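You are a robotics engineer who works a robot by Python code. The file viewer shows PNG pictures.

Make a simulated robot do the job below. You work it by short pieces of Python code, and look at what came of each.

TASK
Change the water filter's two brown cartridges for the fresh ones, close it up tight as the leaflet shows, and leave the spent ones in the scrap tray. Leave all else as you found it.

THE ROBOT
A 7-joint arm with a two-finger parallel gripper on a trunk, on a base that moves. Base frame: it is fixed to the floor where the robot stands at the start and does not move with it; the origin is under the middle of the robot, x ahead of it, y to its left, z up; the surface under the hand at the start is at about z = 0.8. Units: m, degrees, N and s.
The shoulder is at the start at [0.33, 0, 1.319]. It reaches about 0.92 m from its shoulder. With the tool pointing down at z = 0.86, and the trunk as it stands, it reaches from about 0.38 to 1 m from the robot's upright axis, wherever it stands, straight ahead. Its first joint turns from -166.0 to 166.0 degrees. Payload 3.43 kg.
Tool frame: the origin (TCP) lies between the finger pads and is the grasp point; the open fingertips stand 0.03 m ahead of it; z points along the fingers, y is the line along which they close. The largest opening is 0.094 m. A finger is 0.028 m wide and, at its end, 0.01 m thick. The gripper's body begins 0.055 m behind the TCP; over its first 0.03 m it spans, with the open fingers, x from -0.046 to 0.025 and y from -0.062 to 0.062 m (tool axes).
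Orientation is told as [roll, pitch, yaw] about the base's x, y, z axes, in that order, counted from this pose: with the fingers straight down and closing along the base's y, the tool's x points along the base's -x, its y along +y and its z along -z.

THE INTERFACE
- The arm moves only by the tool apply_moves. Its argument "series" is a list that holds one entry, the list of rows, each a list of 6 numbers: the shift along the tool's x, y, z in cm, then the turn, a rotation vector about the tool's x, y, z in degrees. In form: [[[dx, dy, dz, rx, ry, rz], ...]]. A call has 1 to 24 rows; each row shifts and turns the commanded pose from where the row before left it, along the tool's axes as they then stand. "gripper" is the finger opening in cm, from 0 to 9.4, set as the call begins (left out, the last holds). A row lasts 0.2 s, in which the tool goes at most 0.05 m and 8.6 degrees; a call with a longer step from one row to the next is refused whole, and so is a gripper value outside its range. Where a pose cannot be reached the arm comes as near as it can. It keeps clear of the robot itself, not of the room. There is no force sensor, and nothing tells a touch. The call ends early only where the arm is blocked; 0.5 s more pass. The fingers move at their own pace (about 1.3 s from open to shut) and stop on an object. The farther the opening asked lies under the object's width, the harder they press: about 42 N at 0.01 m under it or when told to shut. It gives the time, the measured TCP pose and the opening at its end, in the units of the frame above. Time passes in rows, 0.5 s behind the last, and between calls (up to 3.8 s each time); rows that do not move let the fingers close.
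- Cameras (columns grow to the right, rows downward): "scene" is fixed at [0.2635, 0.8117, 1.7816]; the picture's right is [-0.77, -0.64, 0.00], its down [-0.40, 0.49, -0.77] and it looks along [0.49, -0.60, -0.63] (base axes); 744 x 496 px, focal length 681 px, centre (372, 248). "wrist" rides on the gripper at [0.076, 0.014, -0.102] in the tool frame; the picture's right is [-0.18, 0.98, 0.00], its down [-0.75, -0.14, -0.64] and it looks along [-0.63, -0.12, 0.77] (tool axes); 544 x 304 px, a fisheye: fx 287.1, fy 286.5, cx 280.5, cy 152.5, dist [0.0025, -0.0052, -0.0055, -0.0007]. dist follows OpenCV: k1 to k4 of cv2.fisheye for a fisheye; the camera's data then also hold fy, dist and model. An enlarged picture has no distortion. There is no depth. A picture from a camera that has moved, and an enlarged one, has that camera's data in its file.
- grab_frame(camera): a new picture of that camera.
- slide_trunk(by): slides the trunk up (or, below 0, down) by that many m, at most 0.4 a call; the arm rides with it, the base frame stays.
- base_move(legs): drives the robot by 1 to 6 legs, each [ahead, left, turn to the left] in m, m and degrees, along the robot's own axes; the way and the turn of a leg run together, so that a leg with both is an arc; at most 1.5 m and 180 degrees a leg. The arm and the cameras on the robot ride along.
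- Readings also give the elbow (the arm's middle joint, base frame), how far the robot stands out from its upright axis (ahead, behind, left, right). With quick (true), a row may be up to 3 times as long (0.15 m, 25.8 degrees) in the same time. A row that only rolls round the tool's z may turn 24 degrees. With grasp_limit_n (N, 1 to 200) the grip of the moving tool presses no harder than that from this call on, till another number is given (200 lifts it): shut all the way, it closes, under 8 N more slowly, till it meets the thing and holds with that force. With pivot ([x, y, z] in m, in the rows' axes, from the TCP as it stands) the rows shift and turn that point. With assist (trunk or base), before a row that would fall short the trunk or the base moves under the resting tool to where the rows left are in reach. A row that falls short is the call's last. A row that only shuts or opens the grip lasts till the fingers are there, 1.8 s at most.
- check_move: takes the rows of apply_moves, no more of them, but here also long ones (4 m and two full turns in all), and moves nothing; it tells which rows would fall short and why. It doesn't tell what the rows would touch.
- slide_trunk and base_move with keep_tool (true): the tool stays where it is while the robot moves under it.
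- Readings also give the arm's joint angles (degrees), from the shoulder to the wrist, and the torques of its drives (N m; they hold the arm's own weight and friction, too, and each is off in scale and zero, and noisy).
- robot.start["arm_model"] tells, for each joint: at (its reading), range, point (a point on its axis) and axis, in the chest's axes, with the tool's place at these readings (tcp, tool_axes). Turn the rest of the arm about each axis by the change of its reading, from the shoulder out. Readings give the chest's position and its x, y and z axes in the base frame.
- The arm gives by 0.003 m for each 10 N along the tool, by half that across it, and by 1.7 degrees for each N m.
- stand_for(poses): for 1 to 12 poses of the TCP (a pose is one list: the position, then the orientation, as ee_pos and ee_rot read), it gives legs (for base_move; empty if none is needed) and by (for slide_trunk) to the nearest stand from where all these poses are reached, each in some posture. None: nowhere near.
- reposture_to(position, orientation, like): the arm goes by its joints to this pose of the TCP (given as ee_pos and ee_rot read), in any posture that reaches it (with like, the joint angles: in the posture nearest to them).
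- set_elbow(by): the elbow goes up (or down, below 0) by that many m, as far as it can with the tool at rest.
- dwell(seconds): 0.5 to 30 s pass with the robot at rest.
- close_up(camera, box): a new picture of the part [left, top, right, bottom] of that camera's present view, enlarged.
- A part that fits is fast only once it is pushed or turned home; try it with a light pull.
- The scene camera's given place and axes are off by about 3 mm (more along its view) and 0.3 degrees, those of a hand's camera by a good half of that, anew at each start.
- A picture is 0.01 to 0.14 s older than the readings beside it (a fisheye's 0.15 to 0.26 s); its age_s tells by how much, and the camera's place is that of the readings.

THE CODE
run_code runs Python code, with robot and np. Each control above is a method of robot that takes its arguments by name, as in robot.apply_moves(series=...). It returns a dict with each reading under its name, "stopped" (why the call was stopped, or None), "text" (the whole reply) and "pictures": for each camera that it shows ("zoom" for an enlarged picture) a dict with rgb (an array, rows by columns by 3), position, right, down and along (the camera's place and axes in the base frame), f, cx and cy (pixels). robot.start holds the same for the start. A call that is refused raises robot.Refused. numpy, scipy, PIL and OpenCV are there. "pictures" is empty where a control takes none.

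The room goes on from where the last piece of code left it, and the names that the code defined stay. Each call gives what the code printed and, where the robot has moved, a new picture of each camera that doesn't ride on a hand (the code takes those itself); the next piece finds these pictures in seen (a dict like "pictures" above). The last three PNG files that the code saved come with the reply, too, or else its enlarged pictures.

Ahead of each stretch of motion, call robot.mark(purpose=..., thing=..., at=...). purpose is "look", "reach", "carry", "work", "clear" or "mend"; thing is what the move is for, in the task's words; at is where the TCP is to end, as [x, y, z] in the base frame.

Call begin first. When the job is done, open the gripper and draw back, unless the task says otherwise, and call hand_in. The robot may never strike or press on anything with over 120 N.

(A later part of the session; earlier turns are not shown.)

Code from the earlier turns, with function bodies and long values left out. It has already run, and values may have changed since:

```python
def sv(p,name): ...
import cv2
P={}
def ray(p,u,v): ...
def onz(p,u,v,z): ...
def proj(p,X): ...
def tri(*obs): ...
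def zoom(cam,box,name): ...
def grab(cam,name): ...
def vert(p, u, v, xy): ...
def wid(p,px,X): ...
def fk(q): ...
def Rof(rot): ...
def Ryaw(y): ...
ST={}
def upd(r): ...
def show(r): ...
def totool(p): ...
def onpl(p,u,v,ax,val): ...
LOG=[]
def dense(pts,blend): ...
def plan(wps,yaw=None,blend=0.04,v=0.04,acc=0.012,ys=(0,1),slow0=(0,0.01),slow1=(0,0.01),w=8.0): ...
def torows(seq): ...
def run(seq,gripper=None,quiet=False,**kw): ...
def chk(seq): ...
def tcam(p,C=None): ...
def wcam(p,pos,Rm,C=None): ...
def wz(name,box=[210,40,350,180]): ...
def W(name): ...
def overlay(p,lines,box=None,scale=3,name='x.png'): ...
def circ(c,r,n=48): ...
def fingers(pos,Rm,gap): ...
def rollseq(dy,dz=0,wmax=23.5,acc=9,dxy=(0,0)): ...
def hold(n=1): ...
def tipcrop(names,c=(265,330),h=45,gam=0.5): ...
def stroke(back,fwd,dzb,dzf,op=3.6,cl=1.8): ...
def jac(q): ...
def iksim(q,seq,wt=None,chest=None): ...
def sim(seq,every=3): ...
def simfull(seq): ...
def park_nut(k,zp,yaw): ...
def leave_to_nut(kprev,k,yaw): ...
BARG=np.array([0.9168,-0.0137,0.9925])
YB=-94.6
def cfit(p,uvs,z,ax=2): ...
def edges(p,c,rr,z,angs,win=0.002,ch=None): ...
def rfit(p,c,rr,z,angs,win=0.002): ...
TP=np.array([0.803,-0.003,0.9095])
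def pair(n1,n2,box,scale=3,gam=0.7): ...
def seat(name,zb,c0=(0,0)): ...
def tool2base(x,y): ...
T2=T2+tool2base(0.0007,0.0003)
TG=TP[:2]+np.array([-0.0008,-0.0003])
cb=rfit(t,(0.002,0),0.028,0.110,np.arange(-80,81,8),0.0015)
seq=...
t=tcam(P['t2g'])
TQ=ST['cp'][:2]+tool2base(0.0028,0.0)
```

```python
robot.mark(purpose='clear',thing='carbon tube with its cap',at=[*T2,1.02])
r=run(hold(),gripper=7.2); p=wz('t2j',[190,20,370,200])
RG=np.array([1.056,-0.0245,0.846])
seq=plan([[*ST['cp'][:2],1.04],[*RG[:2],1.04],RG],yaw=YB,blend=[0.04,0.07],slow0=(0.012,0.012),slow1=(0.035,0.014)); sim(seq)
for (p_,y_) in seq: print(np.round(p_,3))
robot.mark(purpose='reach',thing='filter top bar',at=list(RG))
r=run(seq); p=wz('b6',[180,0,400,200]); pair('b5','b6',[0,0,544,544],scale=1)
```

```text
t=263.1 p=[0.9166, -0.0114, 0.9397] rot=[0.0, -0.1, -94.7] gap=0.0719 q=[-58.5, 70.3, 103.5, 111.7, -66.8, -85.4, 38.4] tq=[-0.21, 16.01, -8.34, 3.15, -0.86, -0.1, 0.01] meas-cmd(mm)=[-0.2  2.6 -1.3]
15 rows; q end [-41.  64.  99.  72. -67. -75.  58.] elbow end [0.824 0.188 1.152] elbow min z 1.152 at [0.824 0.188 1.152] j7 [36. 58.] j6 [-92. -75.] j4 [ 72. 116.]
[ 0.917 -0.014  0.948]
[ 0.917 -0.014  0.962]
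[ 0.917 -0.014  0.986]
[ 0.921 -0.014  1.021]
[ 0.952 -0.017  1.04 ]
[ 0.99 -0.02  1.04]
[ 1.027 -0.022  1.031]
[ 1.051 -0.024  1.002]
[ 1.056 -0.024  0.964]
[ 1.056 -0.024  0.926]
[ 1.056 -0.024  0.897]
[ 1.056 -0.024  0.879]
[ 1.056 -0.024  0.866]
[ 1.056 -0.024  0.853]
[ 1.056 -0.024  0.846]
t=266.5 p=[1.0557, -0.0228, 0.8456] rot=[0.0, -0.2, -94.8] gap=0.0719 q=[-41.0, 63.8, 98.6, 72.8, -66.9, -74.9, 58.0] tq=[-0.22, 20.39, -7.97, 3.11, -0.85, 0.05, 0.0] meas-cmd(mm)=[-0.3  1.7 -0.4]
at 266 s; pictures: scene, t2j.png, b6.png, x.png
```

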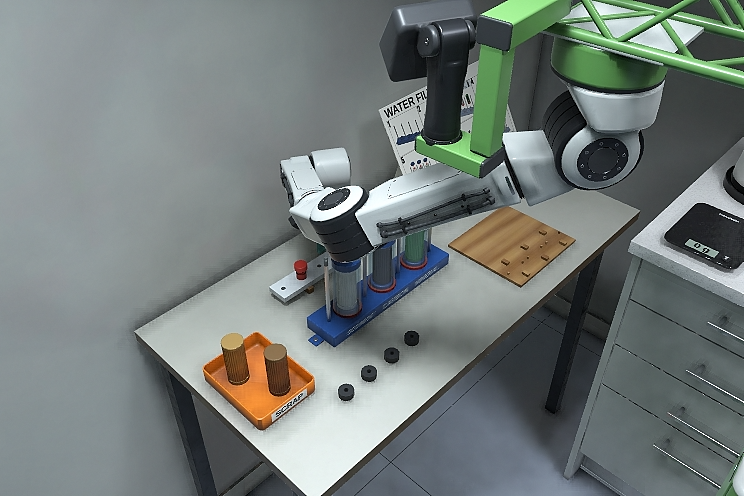

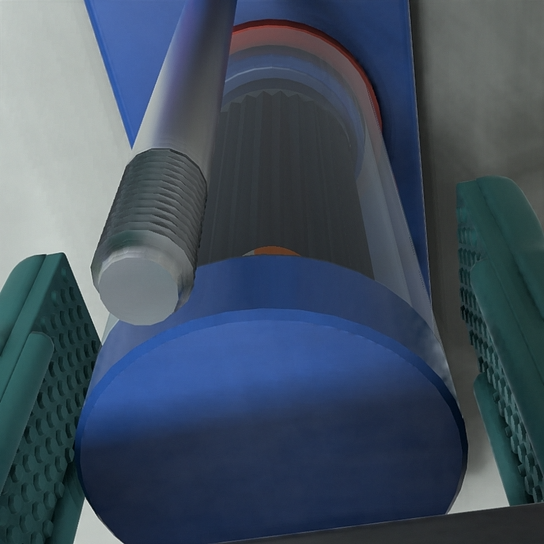

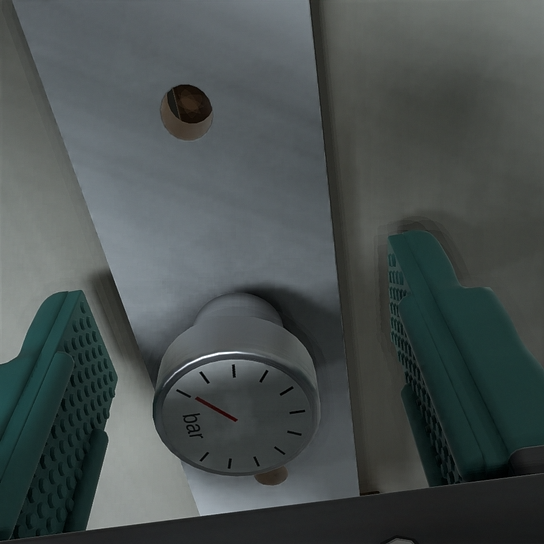

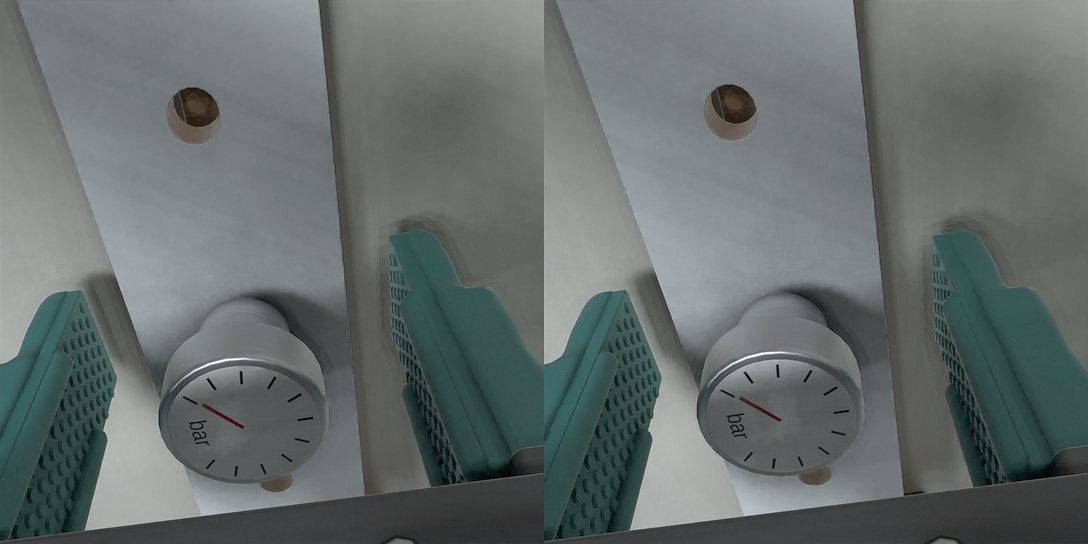

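```python
s=zoom('scene',[305,245,440,335],'s_chk2')
robot.mark(purpose='carry',thing='filter top bar',at=list(BARG))
r=run(hold(),gripper=3.6); p=wz('b7',[180,0,400,200])
BQ=np.array([0.9168,-0.0145])
seq=plan([[*RG[:2],1.06],[*BQ,1.06],[*BQ,1.030]],blend=[0.07,0.022],v=0.033,acc=0.008,slow0=(0.01,0.008),slow1=(0.012,0.008)); o=sim(seq)
for (p_,y_) in seq: print(np.round(p_,3))
```

```text
t=267.4 p=[1.0558, -0.0229, 0.8461] rot=[0.0, -0.2, -94.8] gap=0.0494 q=[-40.9, 63.8, 98.6, 72.8, -66.9, -75.0, 58.0] tq=[-0.11, 20.31, -8.02, 2.26, -0.77, -0.02, 0.04] meas-cmd(mm)=[-0.2  1.6  0.1]
16 rows; q end [-57.  76.  94. 117. -76. -93.  35.] elbow end [0.774 0.284 1.228] elbow min z 1.153 at [0.824 0.19  1.153] j7 [35. 57.] j6 [-94. -76.] j4 [ 73. 117.]
[ 1.056 -0.024  0.852]
[ 1.056 -0.024  0.86 ]
[ 1.056 -0.024  0.876]
[ 1.056 -0.024  0.899]
[ 1.056 -0.024  0.929]
[ 1.056 -0.024  0.961]
[ 1.056 -0.024  0.994]
[ 1.05  -0.024  1.025]
[ 1.03  -0.023  1.05 ]
[ 1.    -0.02   1.059]
[ 0.967 -0.018  1.06 ]
[ 0.94  -0.016  1.06 ]
[ 0.922 -0.015  1.054]
[ 0.917 -0.015  1.043]
[ 0.917 -0.014  1.035]
[ 0.917 -0.014  1.03 ]
at 267 s; pictures: scene, s_chk2.png, b7.png
```

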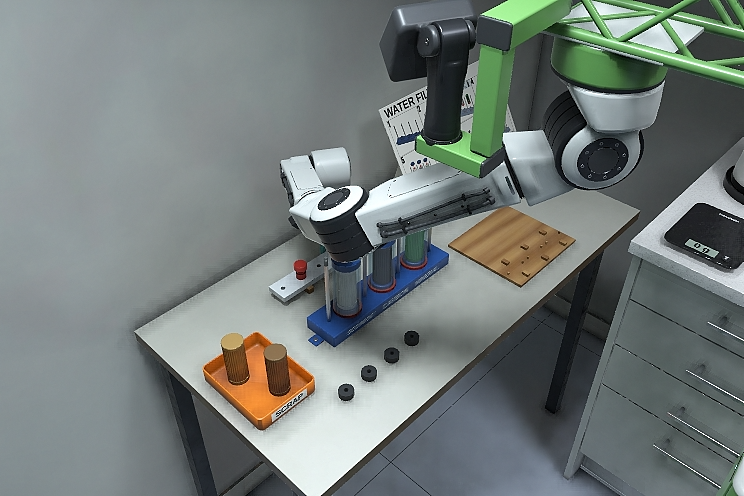

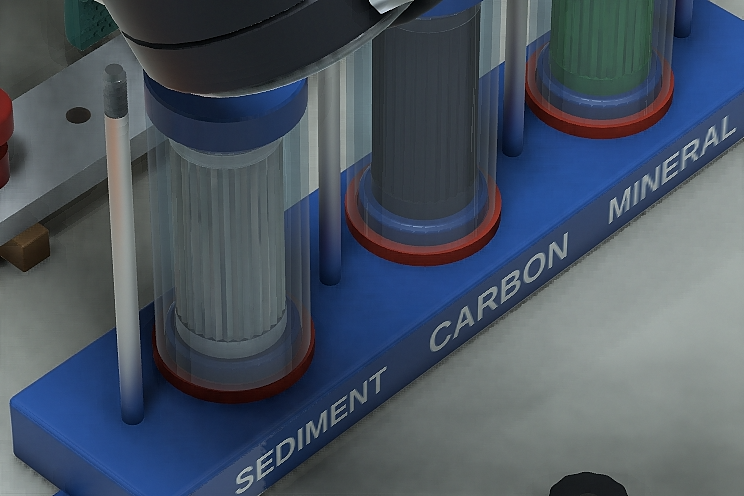

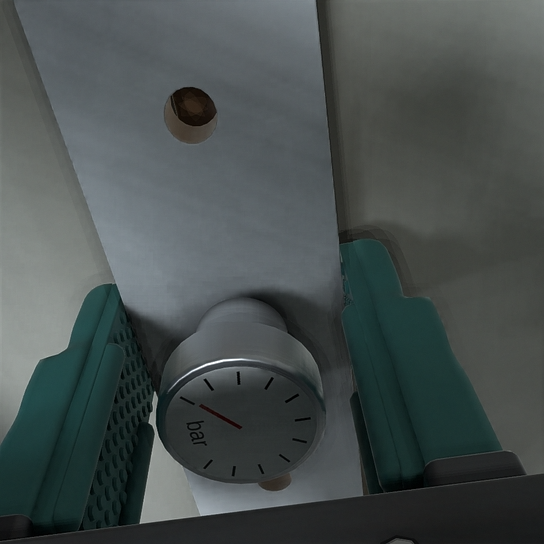

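```python
r=run(seq); p=wz('b8',[180,0,400,200]); p=wz('b8z',[235,0,305,70]); p=zoom('scene',[300,225,400,292],'s_b8')
```

```text
t=270.9 p=[0.915, -0.0124, 1.03] rot=[0.0, -0.2, -94.8] gap=0.0494 q=[-57.7, 76.7, 94.2, 117.0, -76.4, -92.2, 35.3] tq=[-0.61, 17.37, -9.28, 2.1, -1.08, -0.03, 0.08] meas-cmd(mm)=[-1.8  2.1  0. ]
at 271 s; pictures: scene, b8.png, b8z.png, s_b8.png
```

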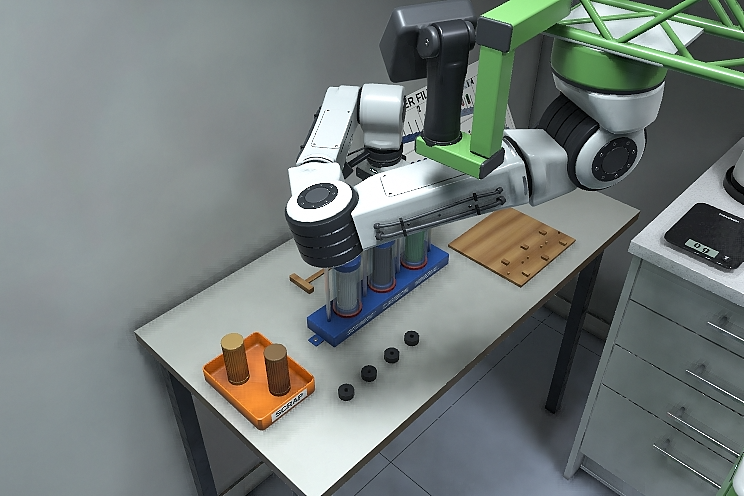

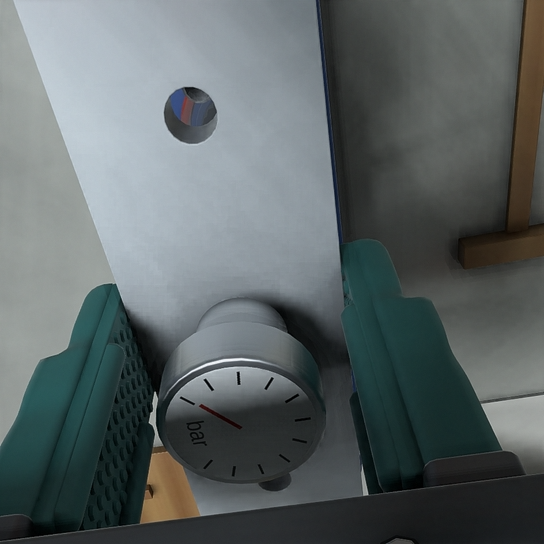

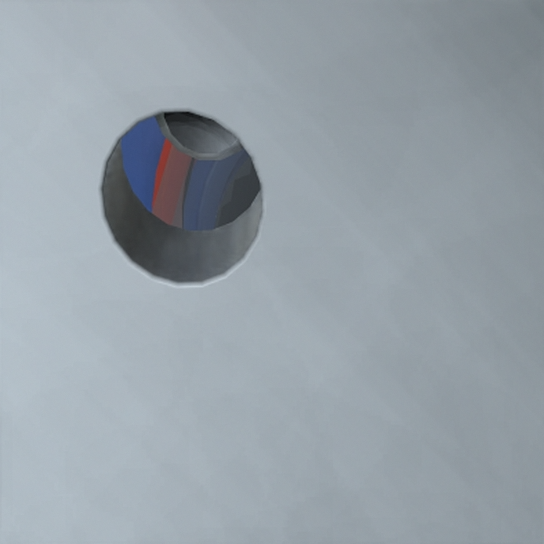

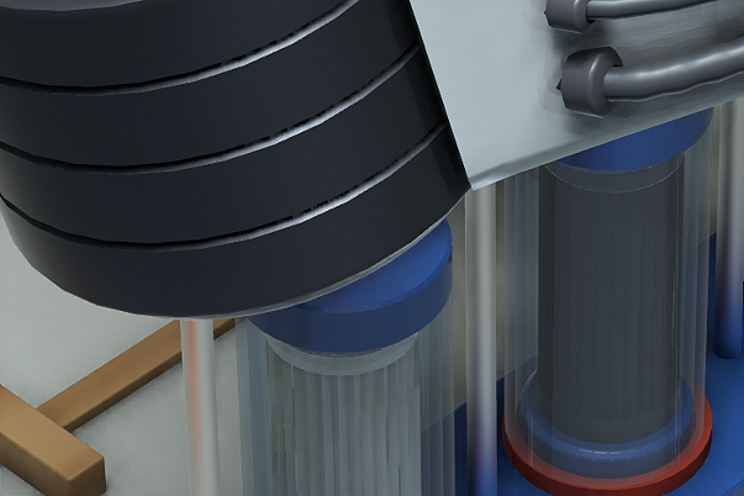

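```python
t=tcam(P['b8z'])
hc=rfit(t,onpl(t,182,198,2,0.0222)[:2],0.005,0.0222,np.arange(0,360,10),0.0008); print('hole',hc)
tc=cfit(t,[(165,119),(176,138),(193,150),(210,154),(226,151),(238,143)],0.042); print('tip',tc)
overlay(t,[(circ([*hc[0],0.0222],hc[1]),(255,255,0)),(circ([*hc[0],0.0342],hc[1]),(255,128,0)),(circ([*hc[0],0.042],0.0032),(0,255,0)),(circ([*hc[0],0.045],0.004),(0,255,255))],box=[80,30,300,300],scale=4)
for n,zb in (('b8',0.030),('b2',0.0413),('b1',-0.0073)):
    tt=tcam(P[n]); print(n,[np.round(onpl(tt,u,v,2,zb+1-0.829)[:2],4) for u,v in {'b8':[(324,0),(343,240)],'b2':[(317,0),(340,240)],'b1':[(326,0),(347,240)]}[n]])
```

```text
hole (array([ 0.0494, -0.0003]), np.float64(0.00502), 4e-05, 36)
tip (array([0.0505, 0.0005]), np.float64(0.00326), 1e-05)
b8 [array([0.0414, 0.0423]), array([-0.066 ,  0.0414])]
b2 [array([0.0406, 0.0404]), array([-0.0711,  0.0407])]
b1 [array([0.0457, 0.0397]), array([-0.0486,  0.04  ])]
at 271 s; pictures: x.png
```

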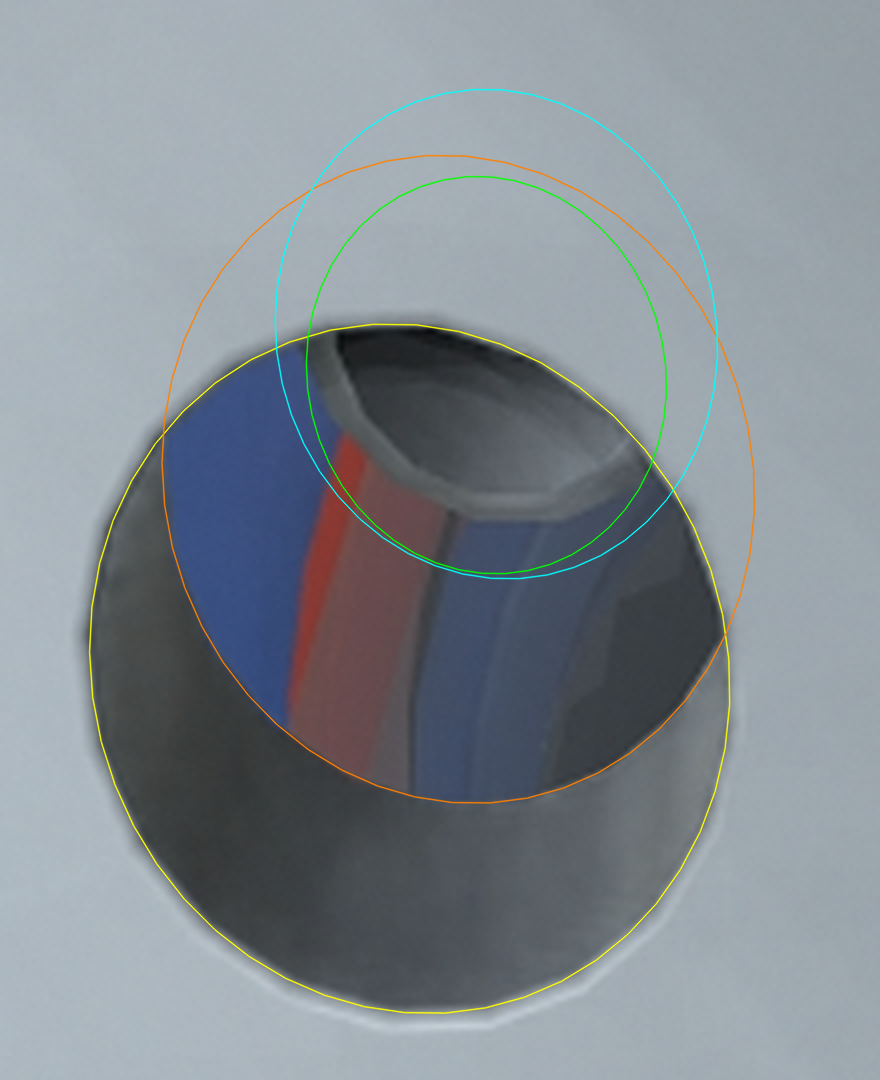

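```python
def blue_edge(name,zb,vr):
    im=P[name]['rgb'].astype(float); tt=tcam(P[name]); out=[]
    for v in vr:
        row=im[v-1:v+2,300:380].mean(0); bl=(row[:,2]-row[:,0])/(row.sum(1)+10); k=bl.argmax()
        if bl[k]<0.2: continue
        j=k
        th=(bl[k]+bl[min(k+8,79)])/2
        while bl[j]>th: j+=1
        u=300+j-1+(bl[j-1]-th)/(bl[j-1]-bl[j]); out.append(onpl(tt,u,v,2,zb)[:2])
    out=np.array(out); s=np.polyfit(out[:,0],out[:,1],1); return len(out),round(np.degrees(s[0]),2),round(s[1],4),out[:,0].min().round(3),out[:,0].max().round(3)
for n,z in (('b0',0.9925),('b1',0.9925),('b8',1.029)):
    print(n,blue_edge(n,z-0.829,range(3,225,4)))
def bar_edge(name,side):
    im=cv2.GaussianBlur(P[name]['rgb'].astype(np.float32),(0,0),0.8); tt=tcam(P[name]); out=[]
    for x in np.linspace(0.02,0.06,21):
        ys=side*np.linspace(0.0235,0.0265,61); uv=proj(tt,np.c_[np.full(61,x),ys,np.full(61,0.0222)]).astype(np.float32)
        val=cv2.remap(im,uv[None,:,0],uv[None,:,1],cv2.INTER_LINEAR)[0]; k=np.linalg.norm(np.gradient(val,axis=0),axis=1).argmax(); out.append((x,ys[k]))
    out=np.array(out); s=np.polyfit(out[:,0],out[:,1],1); return round(np.degrees(s[0]),2),round(s[1],4)
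for n in ('b0','b1','b2','b8'): print(n,bar_edge(n,1),bar_edge(n,-1))
```

```text
b0 (56, np.float64(-0.06), np.float64(0.0392), np.float64(-0.04), np.float64(0.045))
b1 (56, np.float64(-0.31), np.float64(0.0392), np.float64(-0.04), np.float64(0.045))
b8 (56, np.float64(-0.38), np.float64(0.0401), np.float64(-0.056), np.float64(0.041))
b0 (np.float64(0.17), np.float64(0.025)) (np.float64(0.36), np.float64(-0.0254))
b1 (np.float64(-0.01), np.float64(0.0251)) (np.float64(0.05), np.float64(-0.0258))
b2 (np.float64(-0.03), np.float64(0.0251)) (np.float64(0.06), np.float64(-0.0258))
b8 (np.float64(-0.11), np.float64(0.0251)) (np.float64(-0.17), np.float64(-0.0255))
at 271 s; pictures: none, as the robot has not moved
```

```python
BQ=ST['cp'][:2]+tool2base(0.0010,0.0009)
r=run(plan([[*BQ,1.0275],[*BQ,1.015]],blend=0.002,v=0.004))
p=wz('b9',[180,0,400,200]); p=wz('b9z',[235,0,305,70])
```

```text
t=272.0 p=[0.9172, -0.0123, 1.0147] rot=[0.0, -0.2, -94.7] gap=0.0494 q=[-57.9, 75.6, 95.6, 116.2, -74.8, -91.4, 35.9] tq=[-0.52, 17.3, -9.2, 2.05, -1.0, 0.08, 0.12] meas-cmd(mm)=[-0.6  1.3 -0.3]
at 272 s; pictures: scene, b9.png, b9z.png
```

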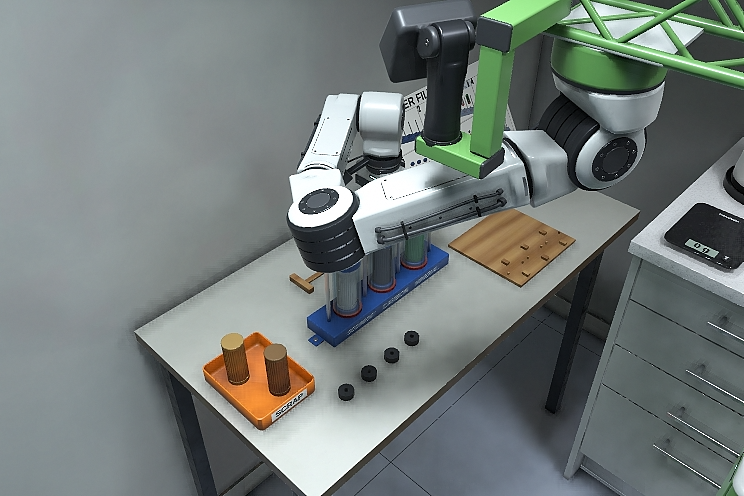

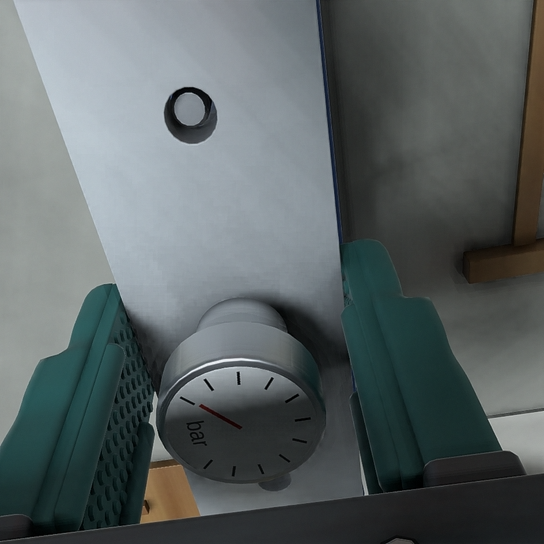

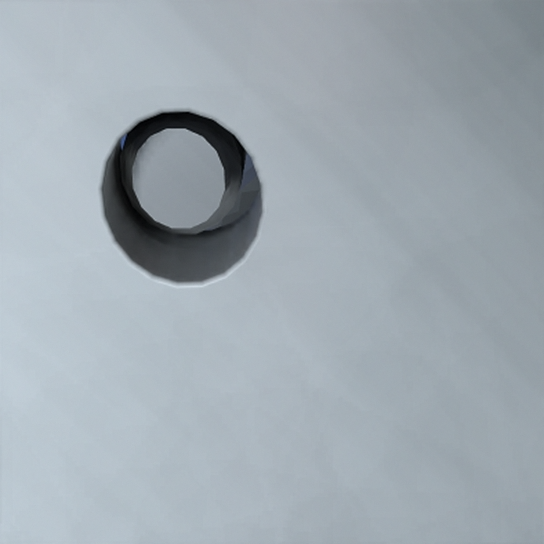

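```python
r=run(plan([[*BQ,0.9895]],v=0.007,slow1=(0.008,0.004)))
p=wz('b10',[180,0,400,200]); pair('b1','b10',[0,0,544,544],scale=1)
```

```text
t=273.2 p=[0.9165, -0.0122, 0.9996] rot=[-0.2, 0.9, -94.6] gap=0.0494 q=[-57.3, 74.5, 97.3, 115.3, -72.5, -91.0, 35.7] tq=[0.07, 11.01, -3.1, -0.25, 0.36, 1.23, 0.2] meas-cmd(mm)=[-1.3  1.4 10.1]
at 273 s; pictures: scene, b10.png, x.png
```

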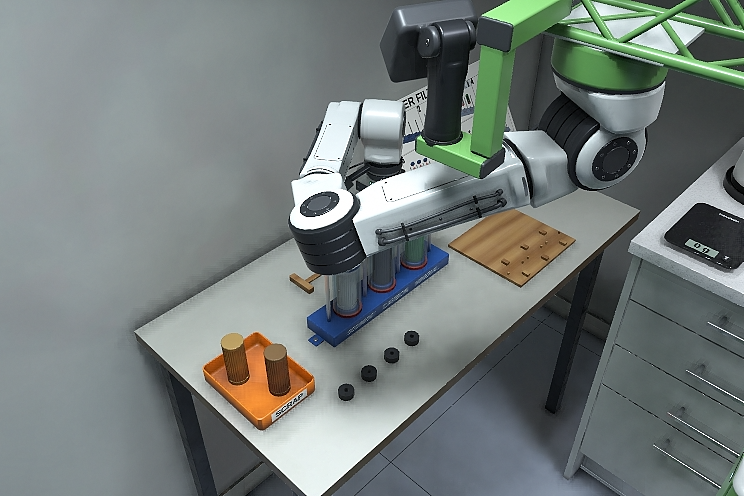

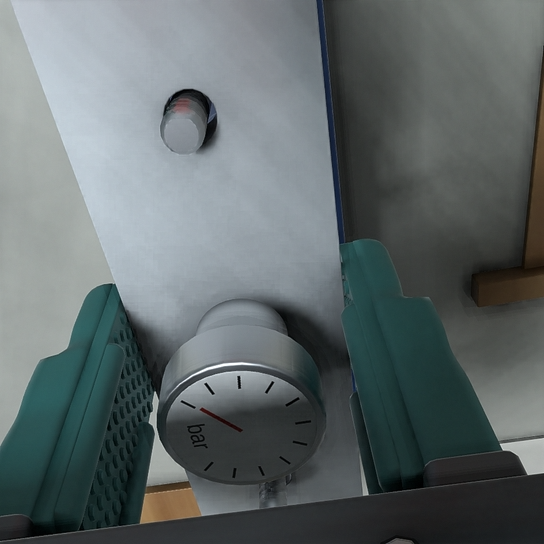

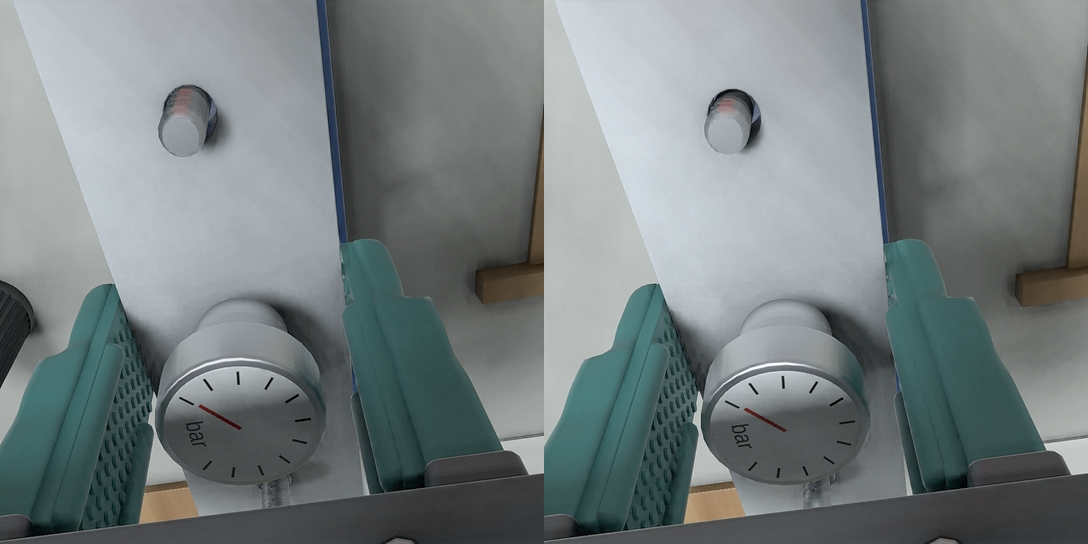

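```python
def wrench(i0,i1):
    q=LOG[i1][5]; p_,Rm,Jm,J=jac(q); dt=LOG[i1][6]-LOG[i0][6]; sg=np.array([0.5,0.5,0.5,0.4,0.1,0.1,0.05])
    return -np.linalg.lstsq(Jm.T/sg[:,None],dt/sg,rcond=None)[0]
print('force on hand, moment',wrench(-2,-1))
p=wz('b10z',[235,0,305,70]); p=wz('b10y',[255,150,335,215]); p=zoom('scene',[305,235,440,325],'s_b10')
```

```text
force on hand, moment [-2.1306  1.9304 25.0323  0.6857 -0.0709  0.0754]
at 273 s; pictures: b10z.png, b10y.png, s_b10.png
```

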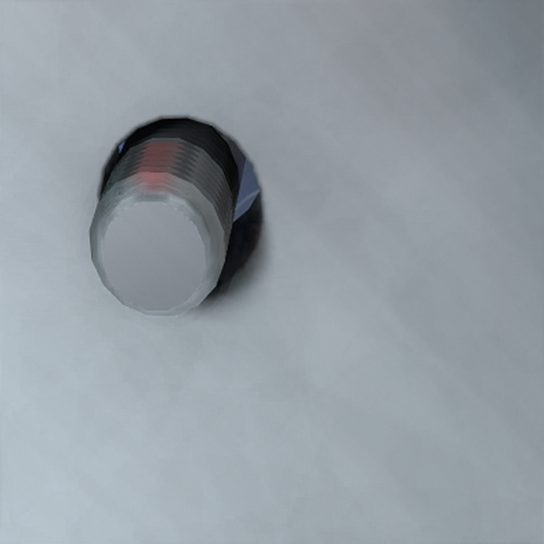

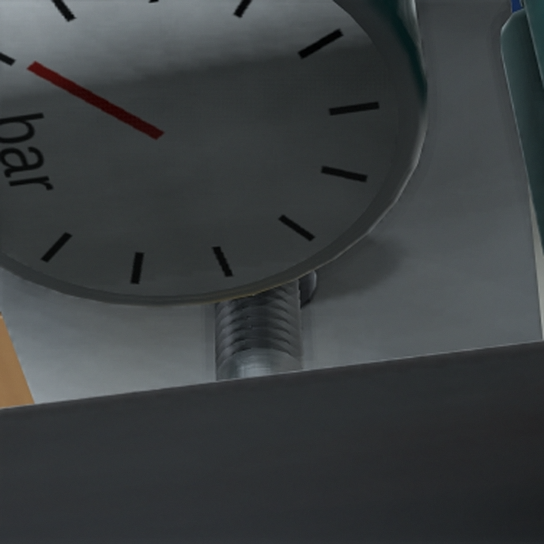

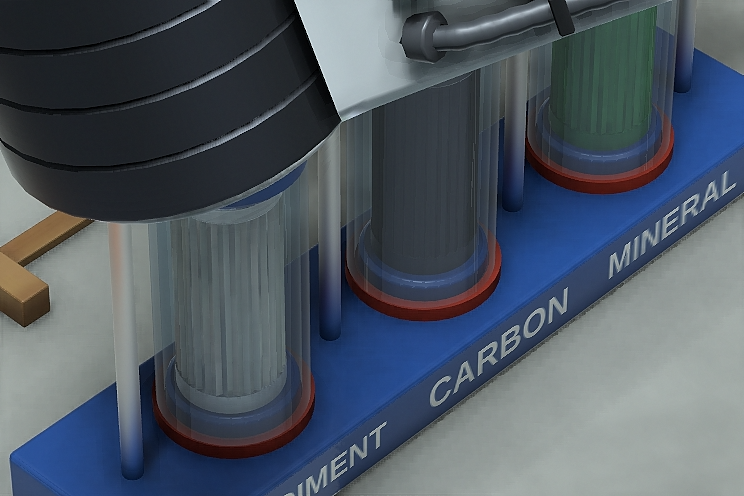

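```python
robot.mark(purpose='mend',thing='filter top bar',at=list(BARG))
BQ2=BQ+tool2base(0.0,-0.0009)
r=run([(np.r_[BQ,0.996],YB),(np.r_[BQ,1.002],YB),(np.r_[BQ2,1.006],YB)])
p=wz('b11',[180,0,400,200]); p=wz('b11z',[235,0,305,70]); p=wz('b11y',[255,150,335,215])
```

```text
t=274.2 p=[0.9163, -0.0134, 1.0046] rot=[-0.1, -0.3, -94.7] gap=0.0494 q=[-58.0, 74.6, 96.4, 115.9, -73.5, -90.9, 36.2] tq=[0.07, 17.46, -9.32, 2.37, -1.1, -0.02, 0.15] meas-cmd(mm)=[-0.6  0.1 -1.4]
at 274 s; pictures: scene, b11.png, b11z.png, b11y.png
```

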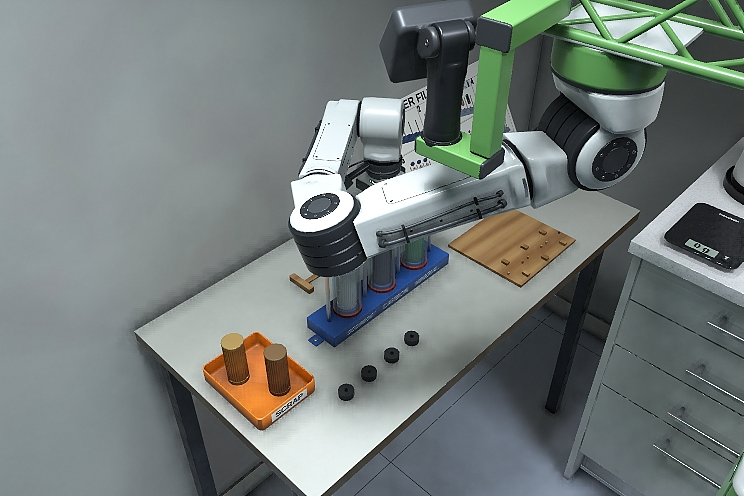

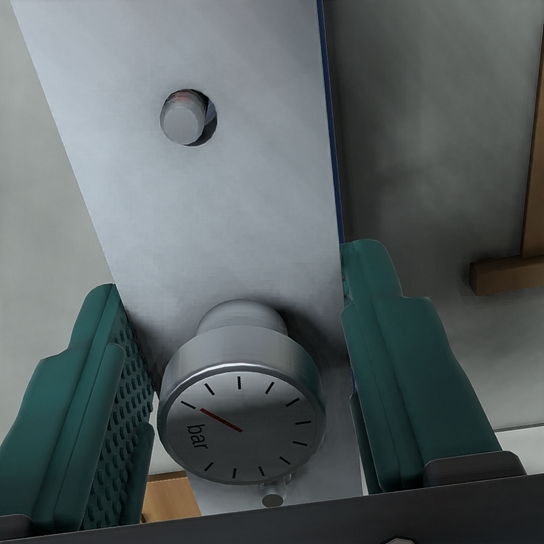

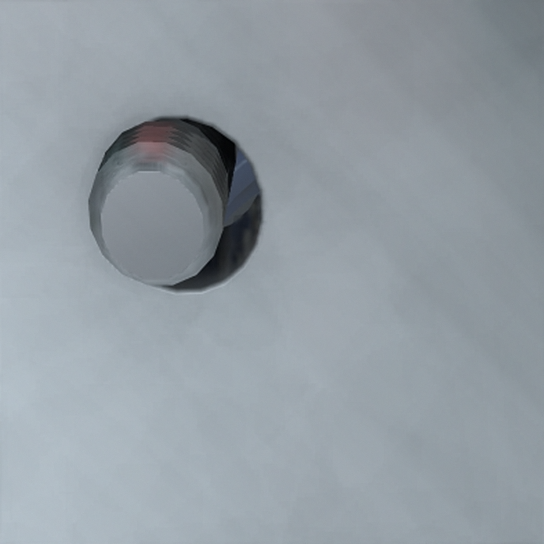

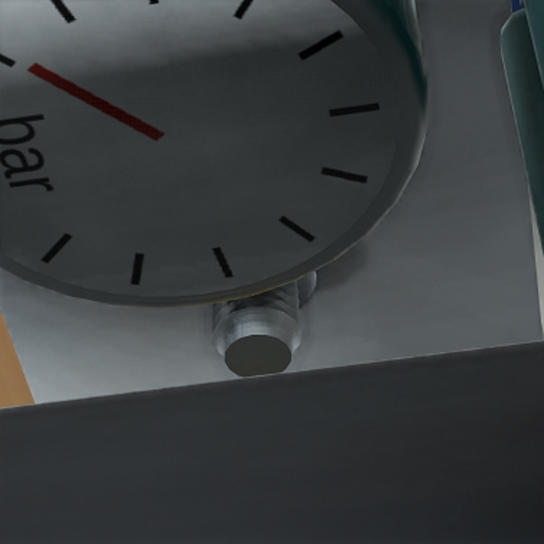

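```python
BQ2=BQ2+tool2base(-0.0002,-0.0012)
r=run([(np.r_[BQ2,1.0055],YB)])
p=wz('b12z',[235,0,305,70]); p=wz('b12y',[255,150,335,215]); pair('b12z','b12y',[50,80,400,400],scale=2)
```

```text
t=274.8 p=[0.9162, -0.0118, 1.005] rot=[0.0, -0.2, -94.5] gap=0.0494 q=[-58.0, 75.2, 97.0, 116.1, -73.7, -90.3, 35.7] tq=[0.69, 17.24, -8.55, 2.49, -1.4, -0.09, 0.21] meas-cmd(mm)=[ 0.5  1.8 -0.5]
at 275 s; pictures: scene, b12z.png, b12y.png, x.png
```

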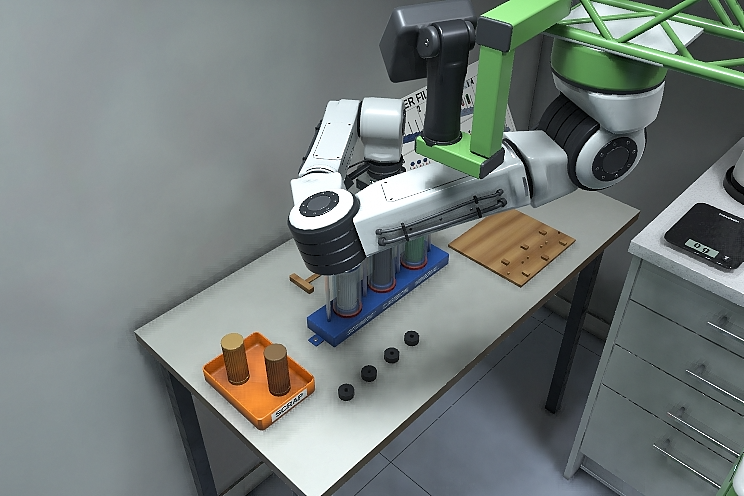

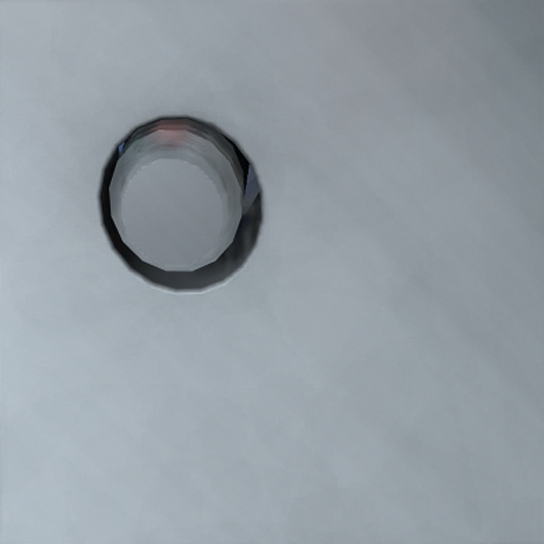

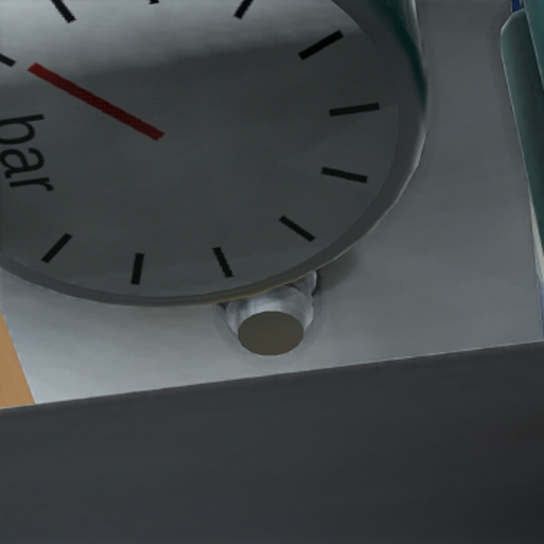

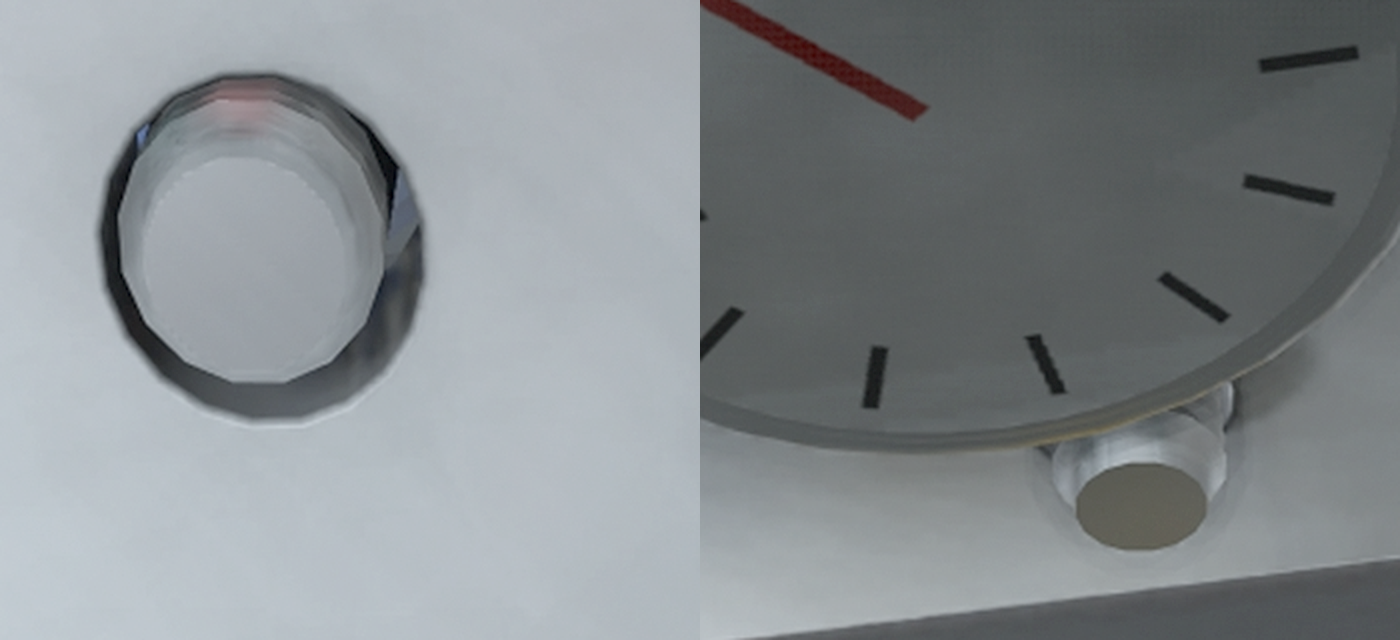

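```python
robot.mark(purpose='carry',thing='filter top bar',at=list(BARG))
BQ3=BQ2+tool2base(0.0002,0.0001)
r=run([(np.r_[BQ3,z],-94.5) for z in (1.003,1.000,0.997,0.994)])
print(wrench(-2,-1))
p=wz('b13',[180,0,400,200]); p=wz('b13z',[235,0,305,70]); p=wz('b13y',[255,150,335,215]); pair('b1','b13',[0,0,544,544],scale=1)
```

```text
t=276.0 p=[0.9161, -0.0122, 0.9954] rot=[-0.1, -1.1, -94.5] gap=0.0494 q=[-58.7, 74.1, 97.8, 115.5, -73.0, -89.1, 36.7] tq=[-0.74, 16.12, -7.2, 2.59, -0.64, -0.63, 0.22] meas-cmd(mm)=[0.3 1.2 1.4]
[ 4.3631 -3.5009  4.8148  0.0875  0.9874 -0.013 ]
at 276 s; pictures: scene, b13z.png, b13y.png, x.png
```

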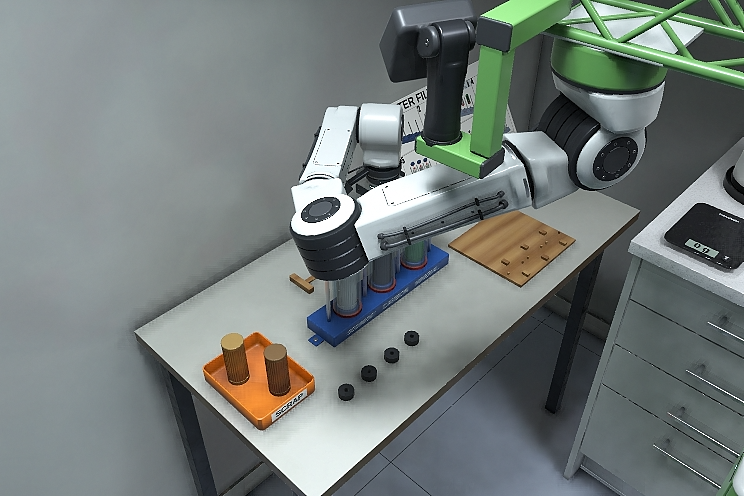

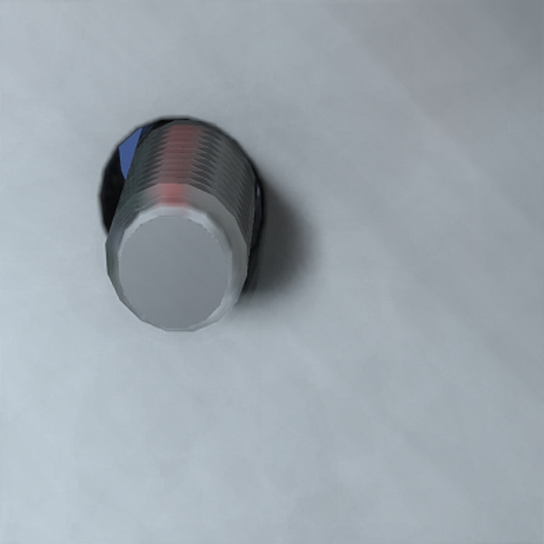

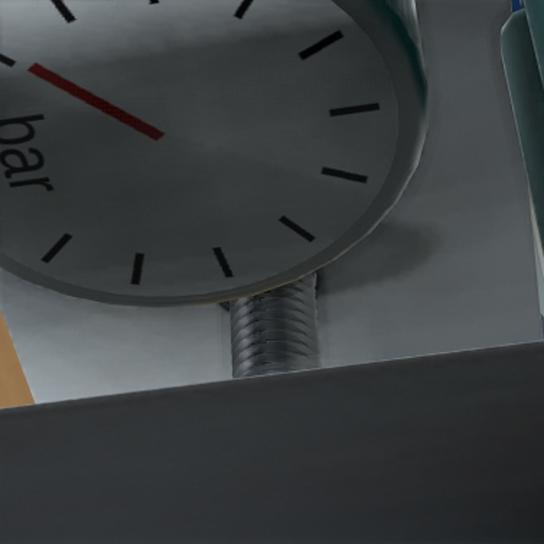

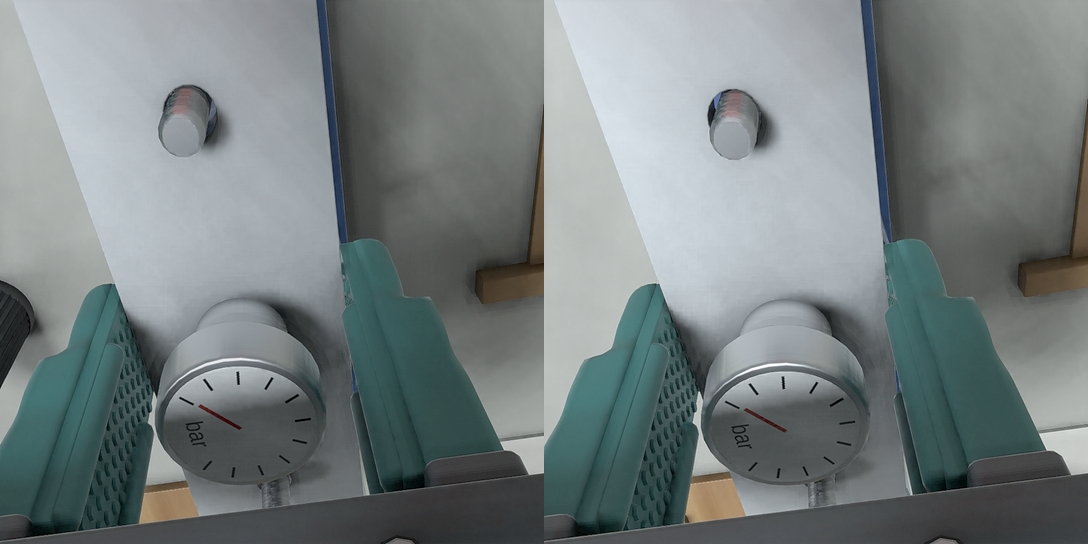

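```python
BQ4=BQ3+tool2base(0.0,0.0004)
r=run([(np.r_[BQ4,z],-94.5) for z in (0.9915,0.9895)])
print(wrench(-3,-1))
p=wz('b14',[180,0,400,200]); pair('b1','b14',[0,0,544,544],scale=1)
```

```text
t=276.6 p=[0.9153, -0.0123, 0.9949] rot=[-0.1, -1.3, -94.6] gap=0.0494 q=[-58.7, 73.9, 97.8, 115.3, -73.0, -89.0, 37.0] tq=[1.32, 13.99, -4.46, 1.21, 0.18, -0.27, 0.16] meas-cmd(mm)=[-0.9  1.1  5.4]
[ 0.0075  2.3304 15.2891 -0.8332  0.3971 -0.0598]
at 277 s; pictures: scene, b14.png, x.png
```

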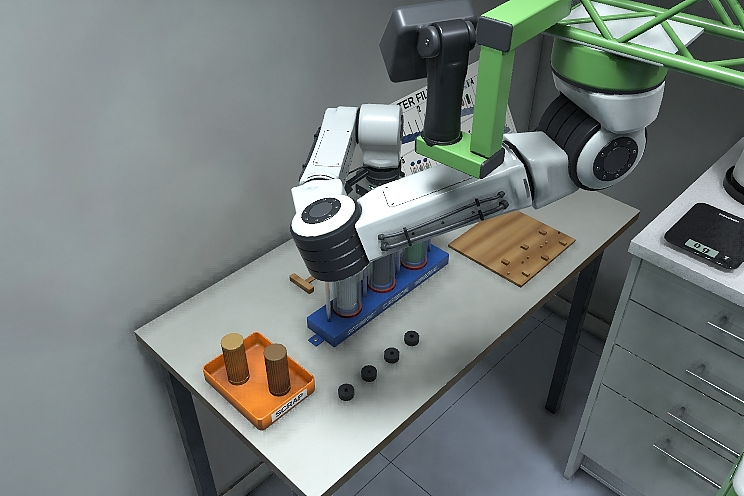

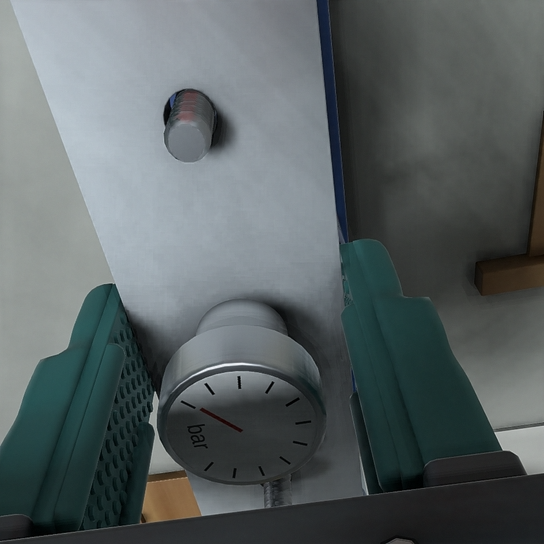

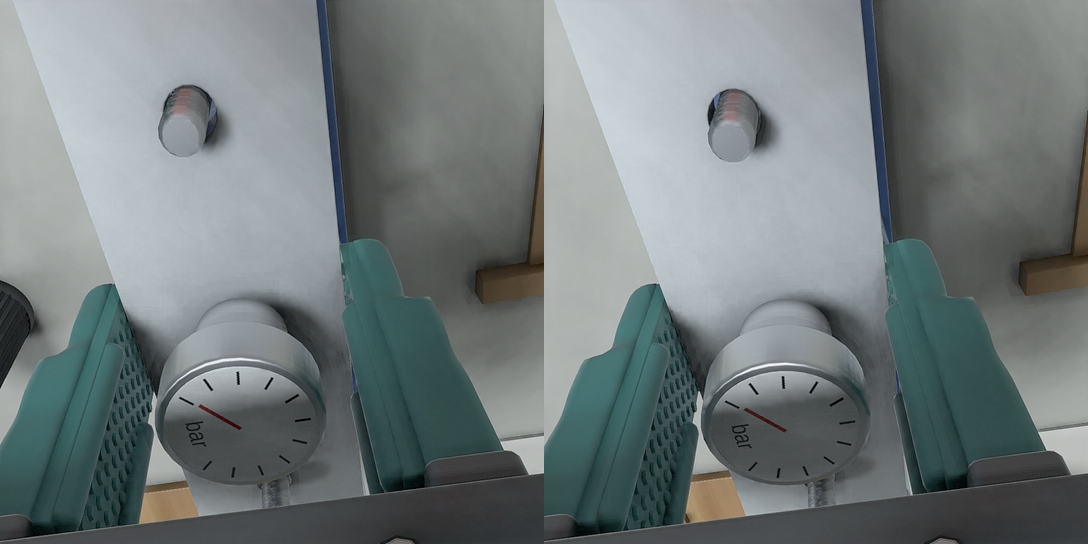

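```python
robot.mark(purpose='clear',thing='filter top bar',at=[*BQ4,1.05])
r=run([(np.r_[BQ4,0.9935],-94.5)])
r=run(hold(),gripper=6.2)
p=wz('b15',[180,0,400,200]); p=wz('b15z',[235,0,305,70]); pair('b0','b15',[0,0,544,544],scale=1)
```

```text
t=277.3 p=[0.9158, -0.0126, 0.995] rot=[-0.1, -1.1, -94.8] gap=0.0494 q=[-58.6, 74.0, 97.8, 115.3, -73.0, -89.2, 37.1] tq=[-0.76, 16.74, -8.13, 2.47, -0.4, -0.45, 0.01] meas-cmd(mm)=[-0.4  0.8  1.5]
t=278.0 p=[0.9158, -0.012, 0.9931] rot=[-0.1, -0.2, -94.5] gap=0.0623 q=[-58.1, 74.1, 98.0, 115.3, -72.5, -89.6, 36.4] tq=[0.53, 17.02, -8.11, 2.38, -0.85, -0.19, 0.01] meas-cmd(mm)=[-0.4  1.4 -0.4]
at 278 s; pictures: scene, b15.png, b15z.png, x.png
```

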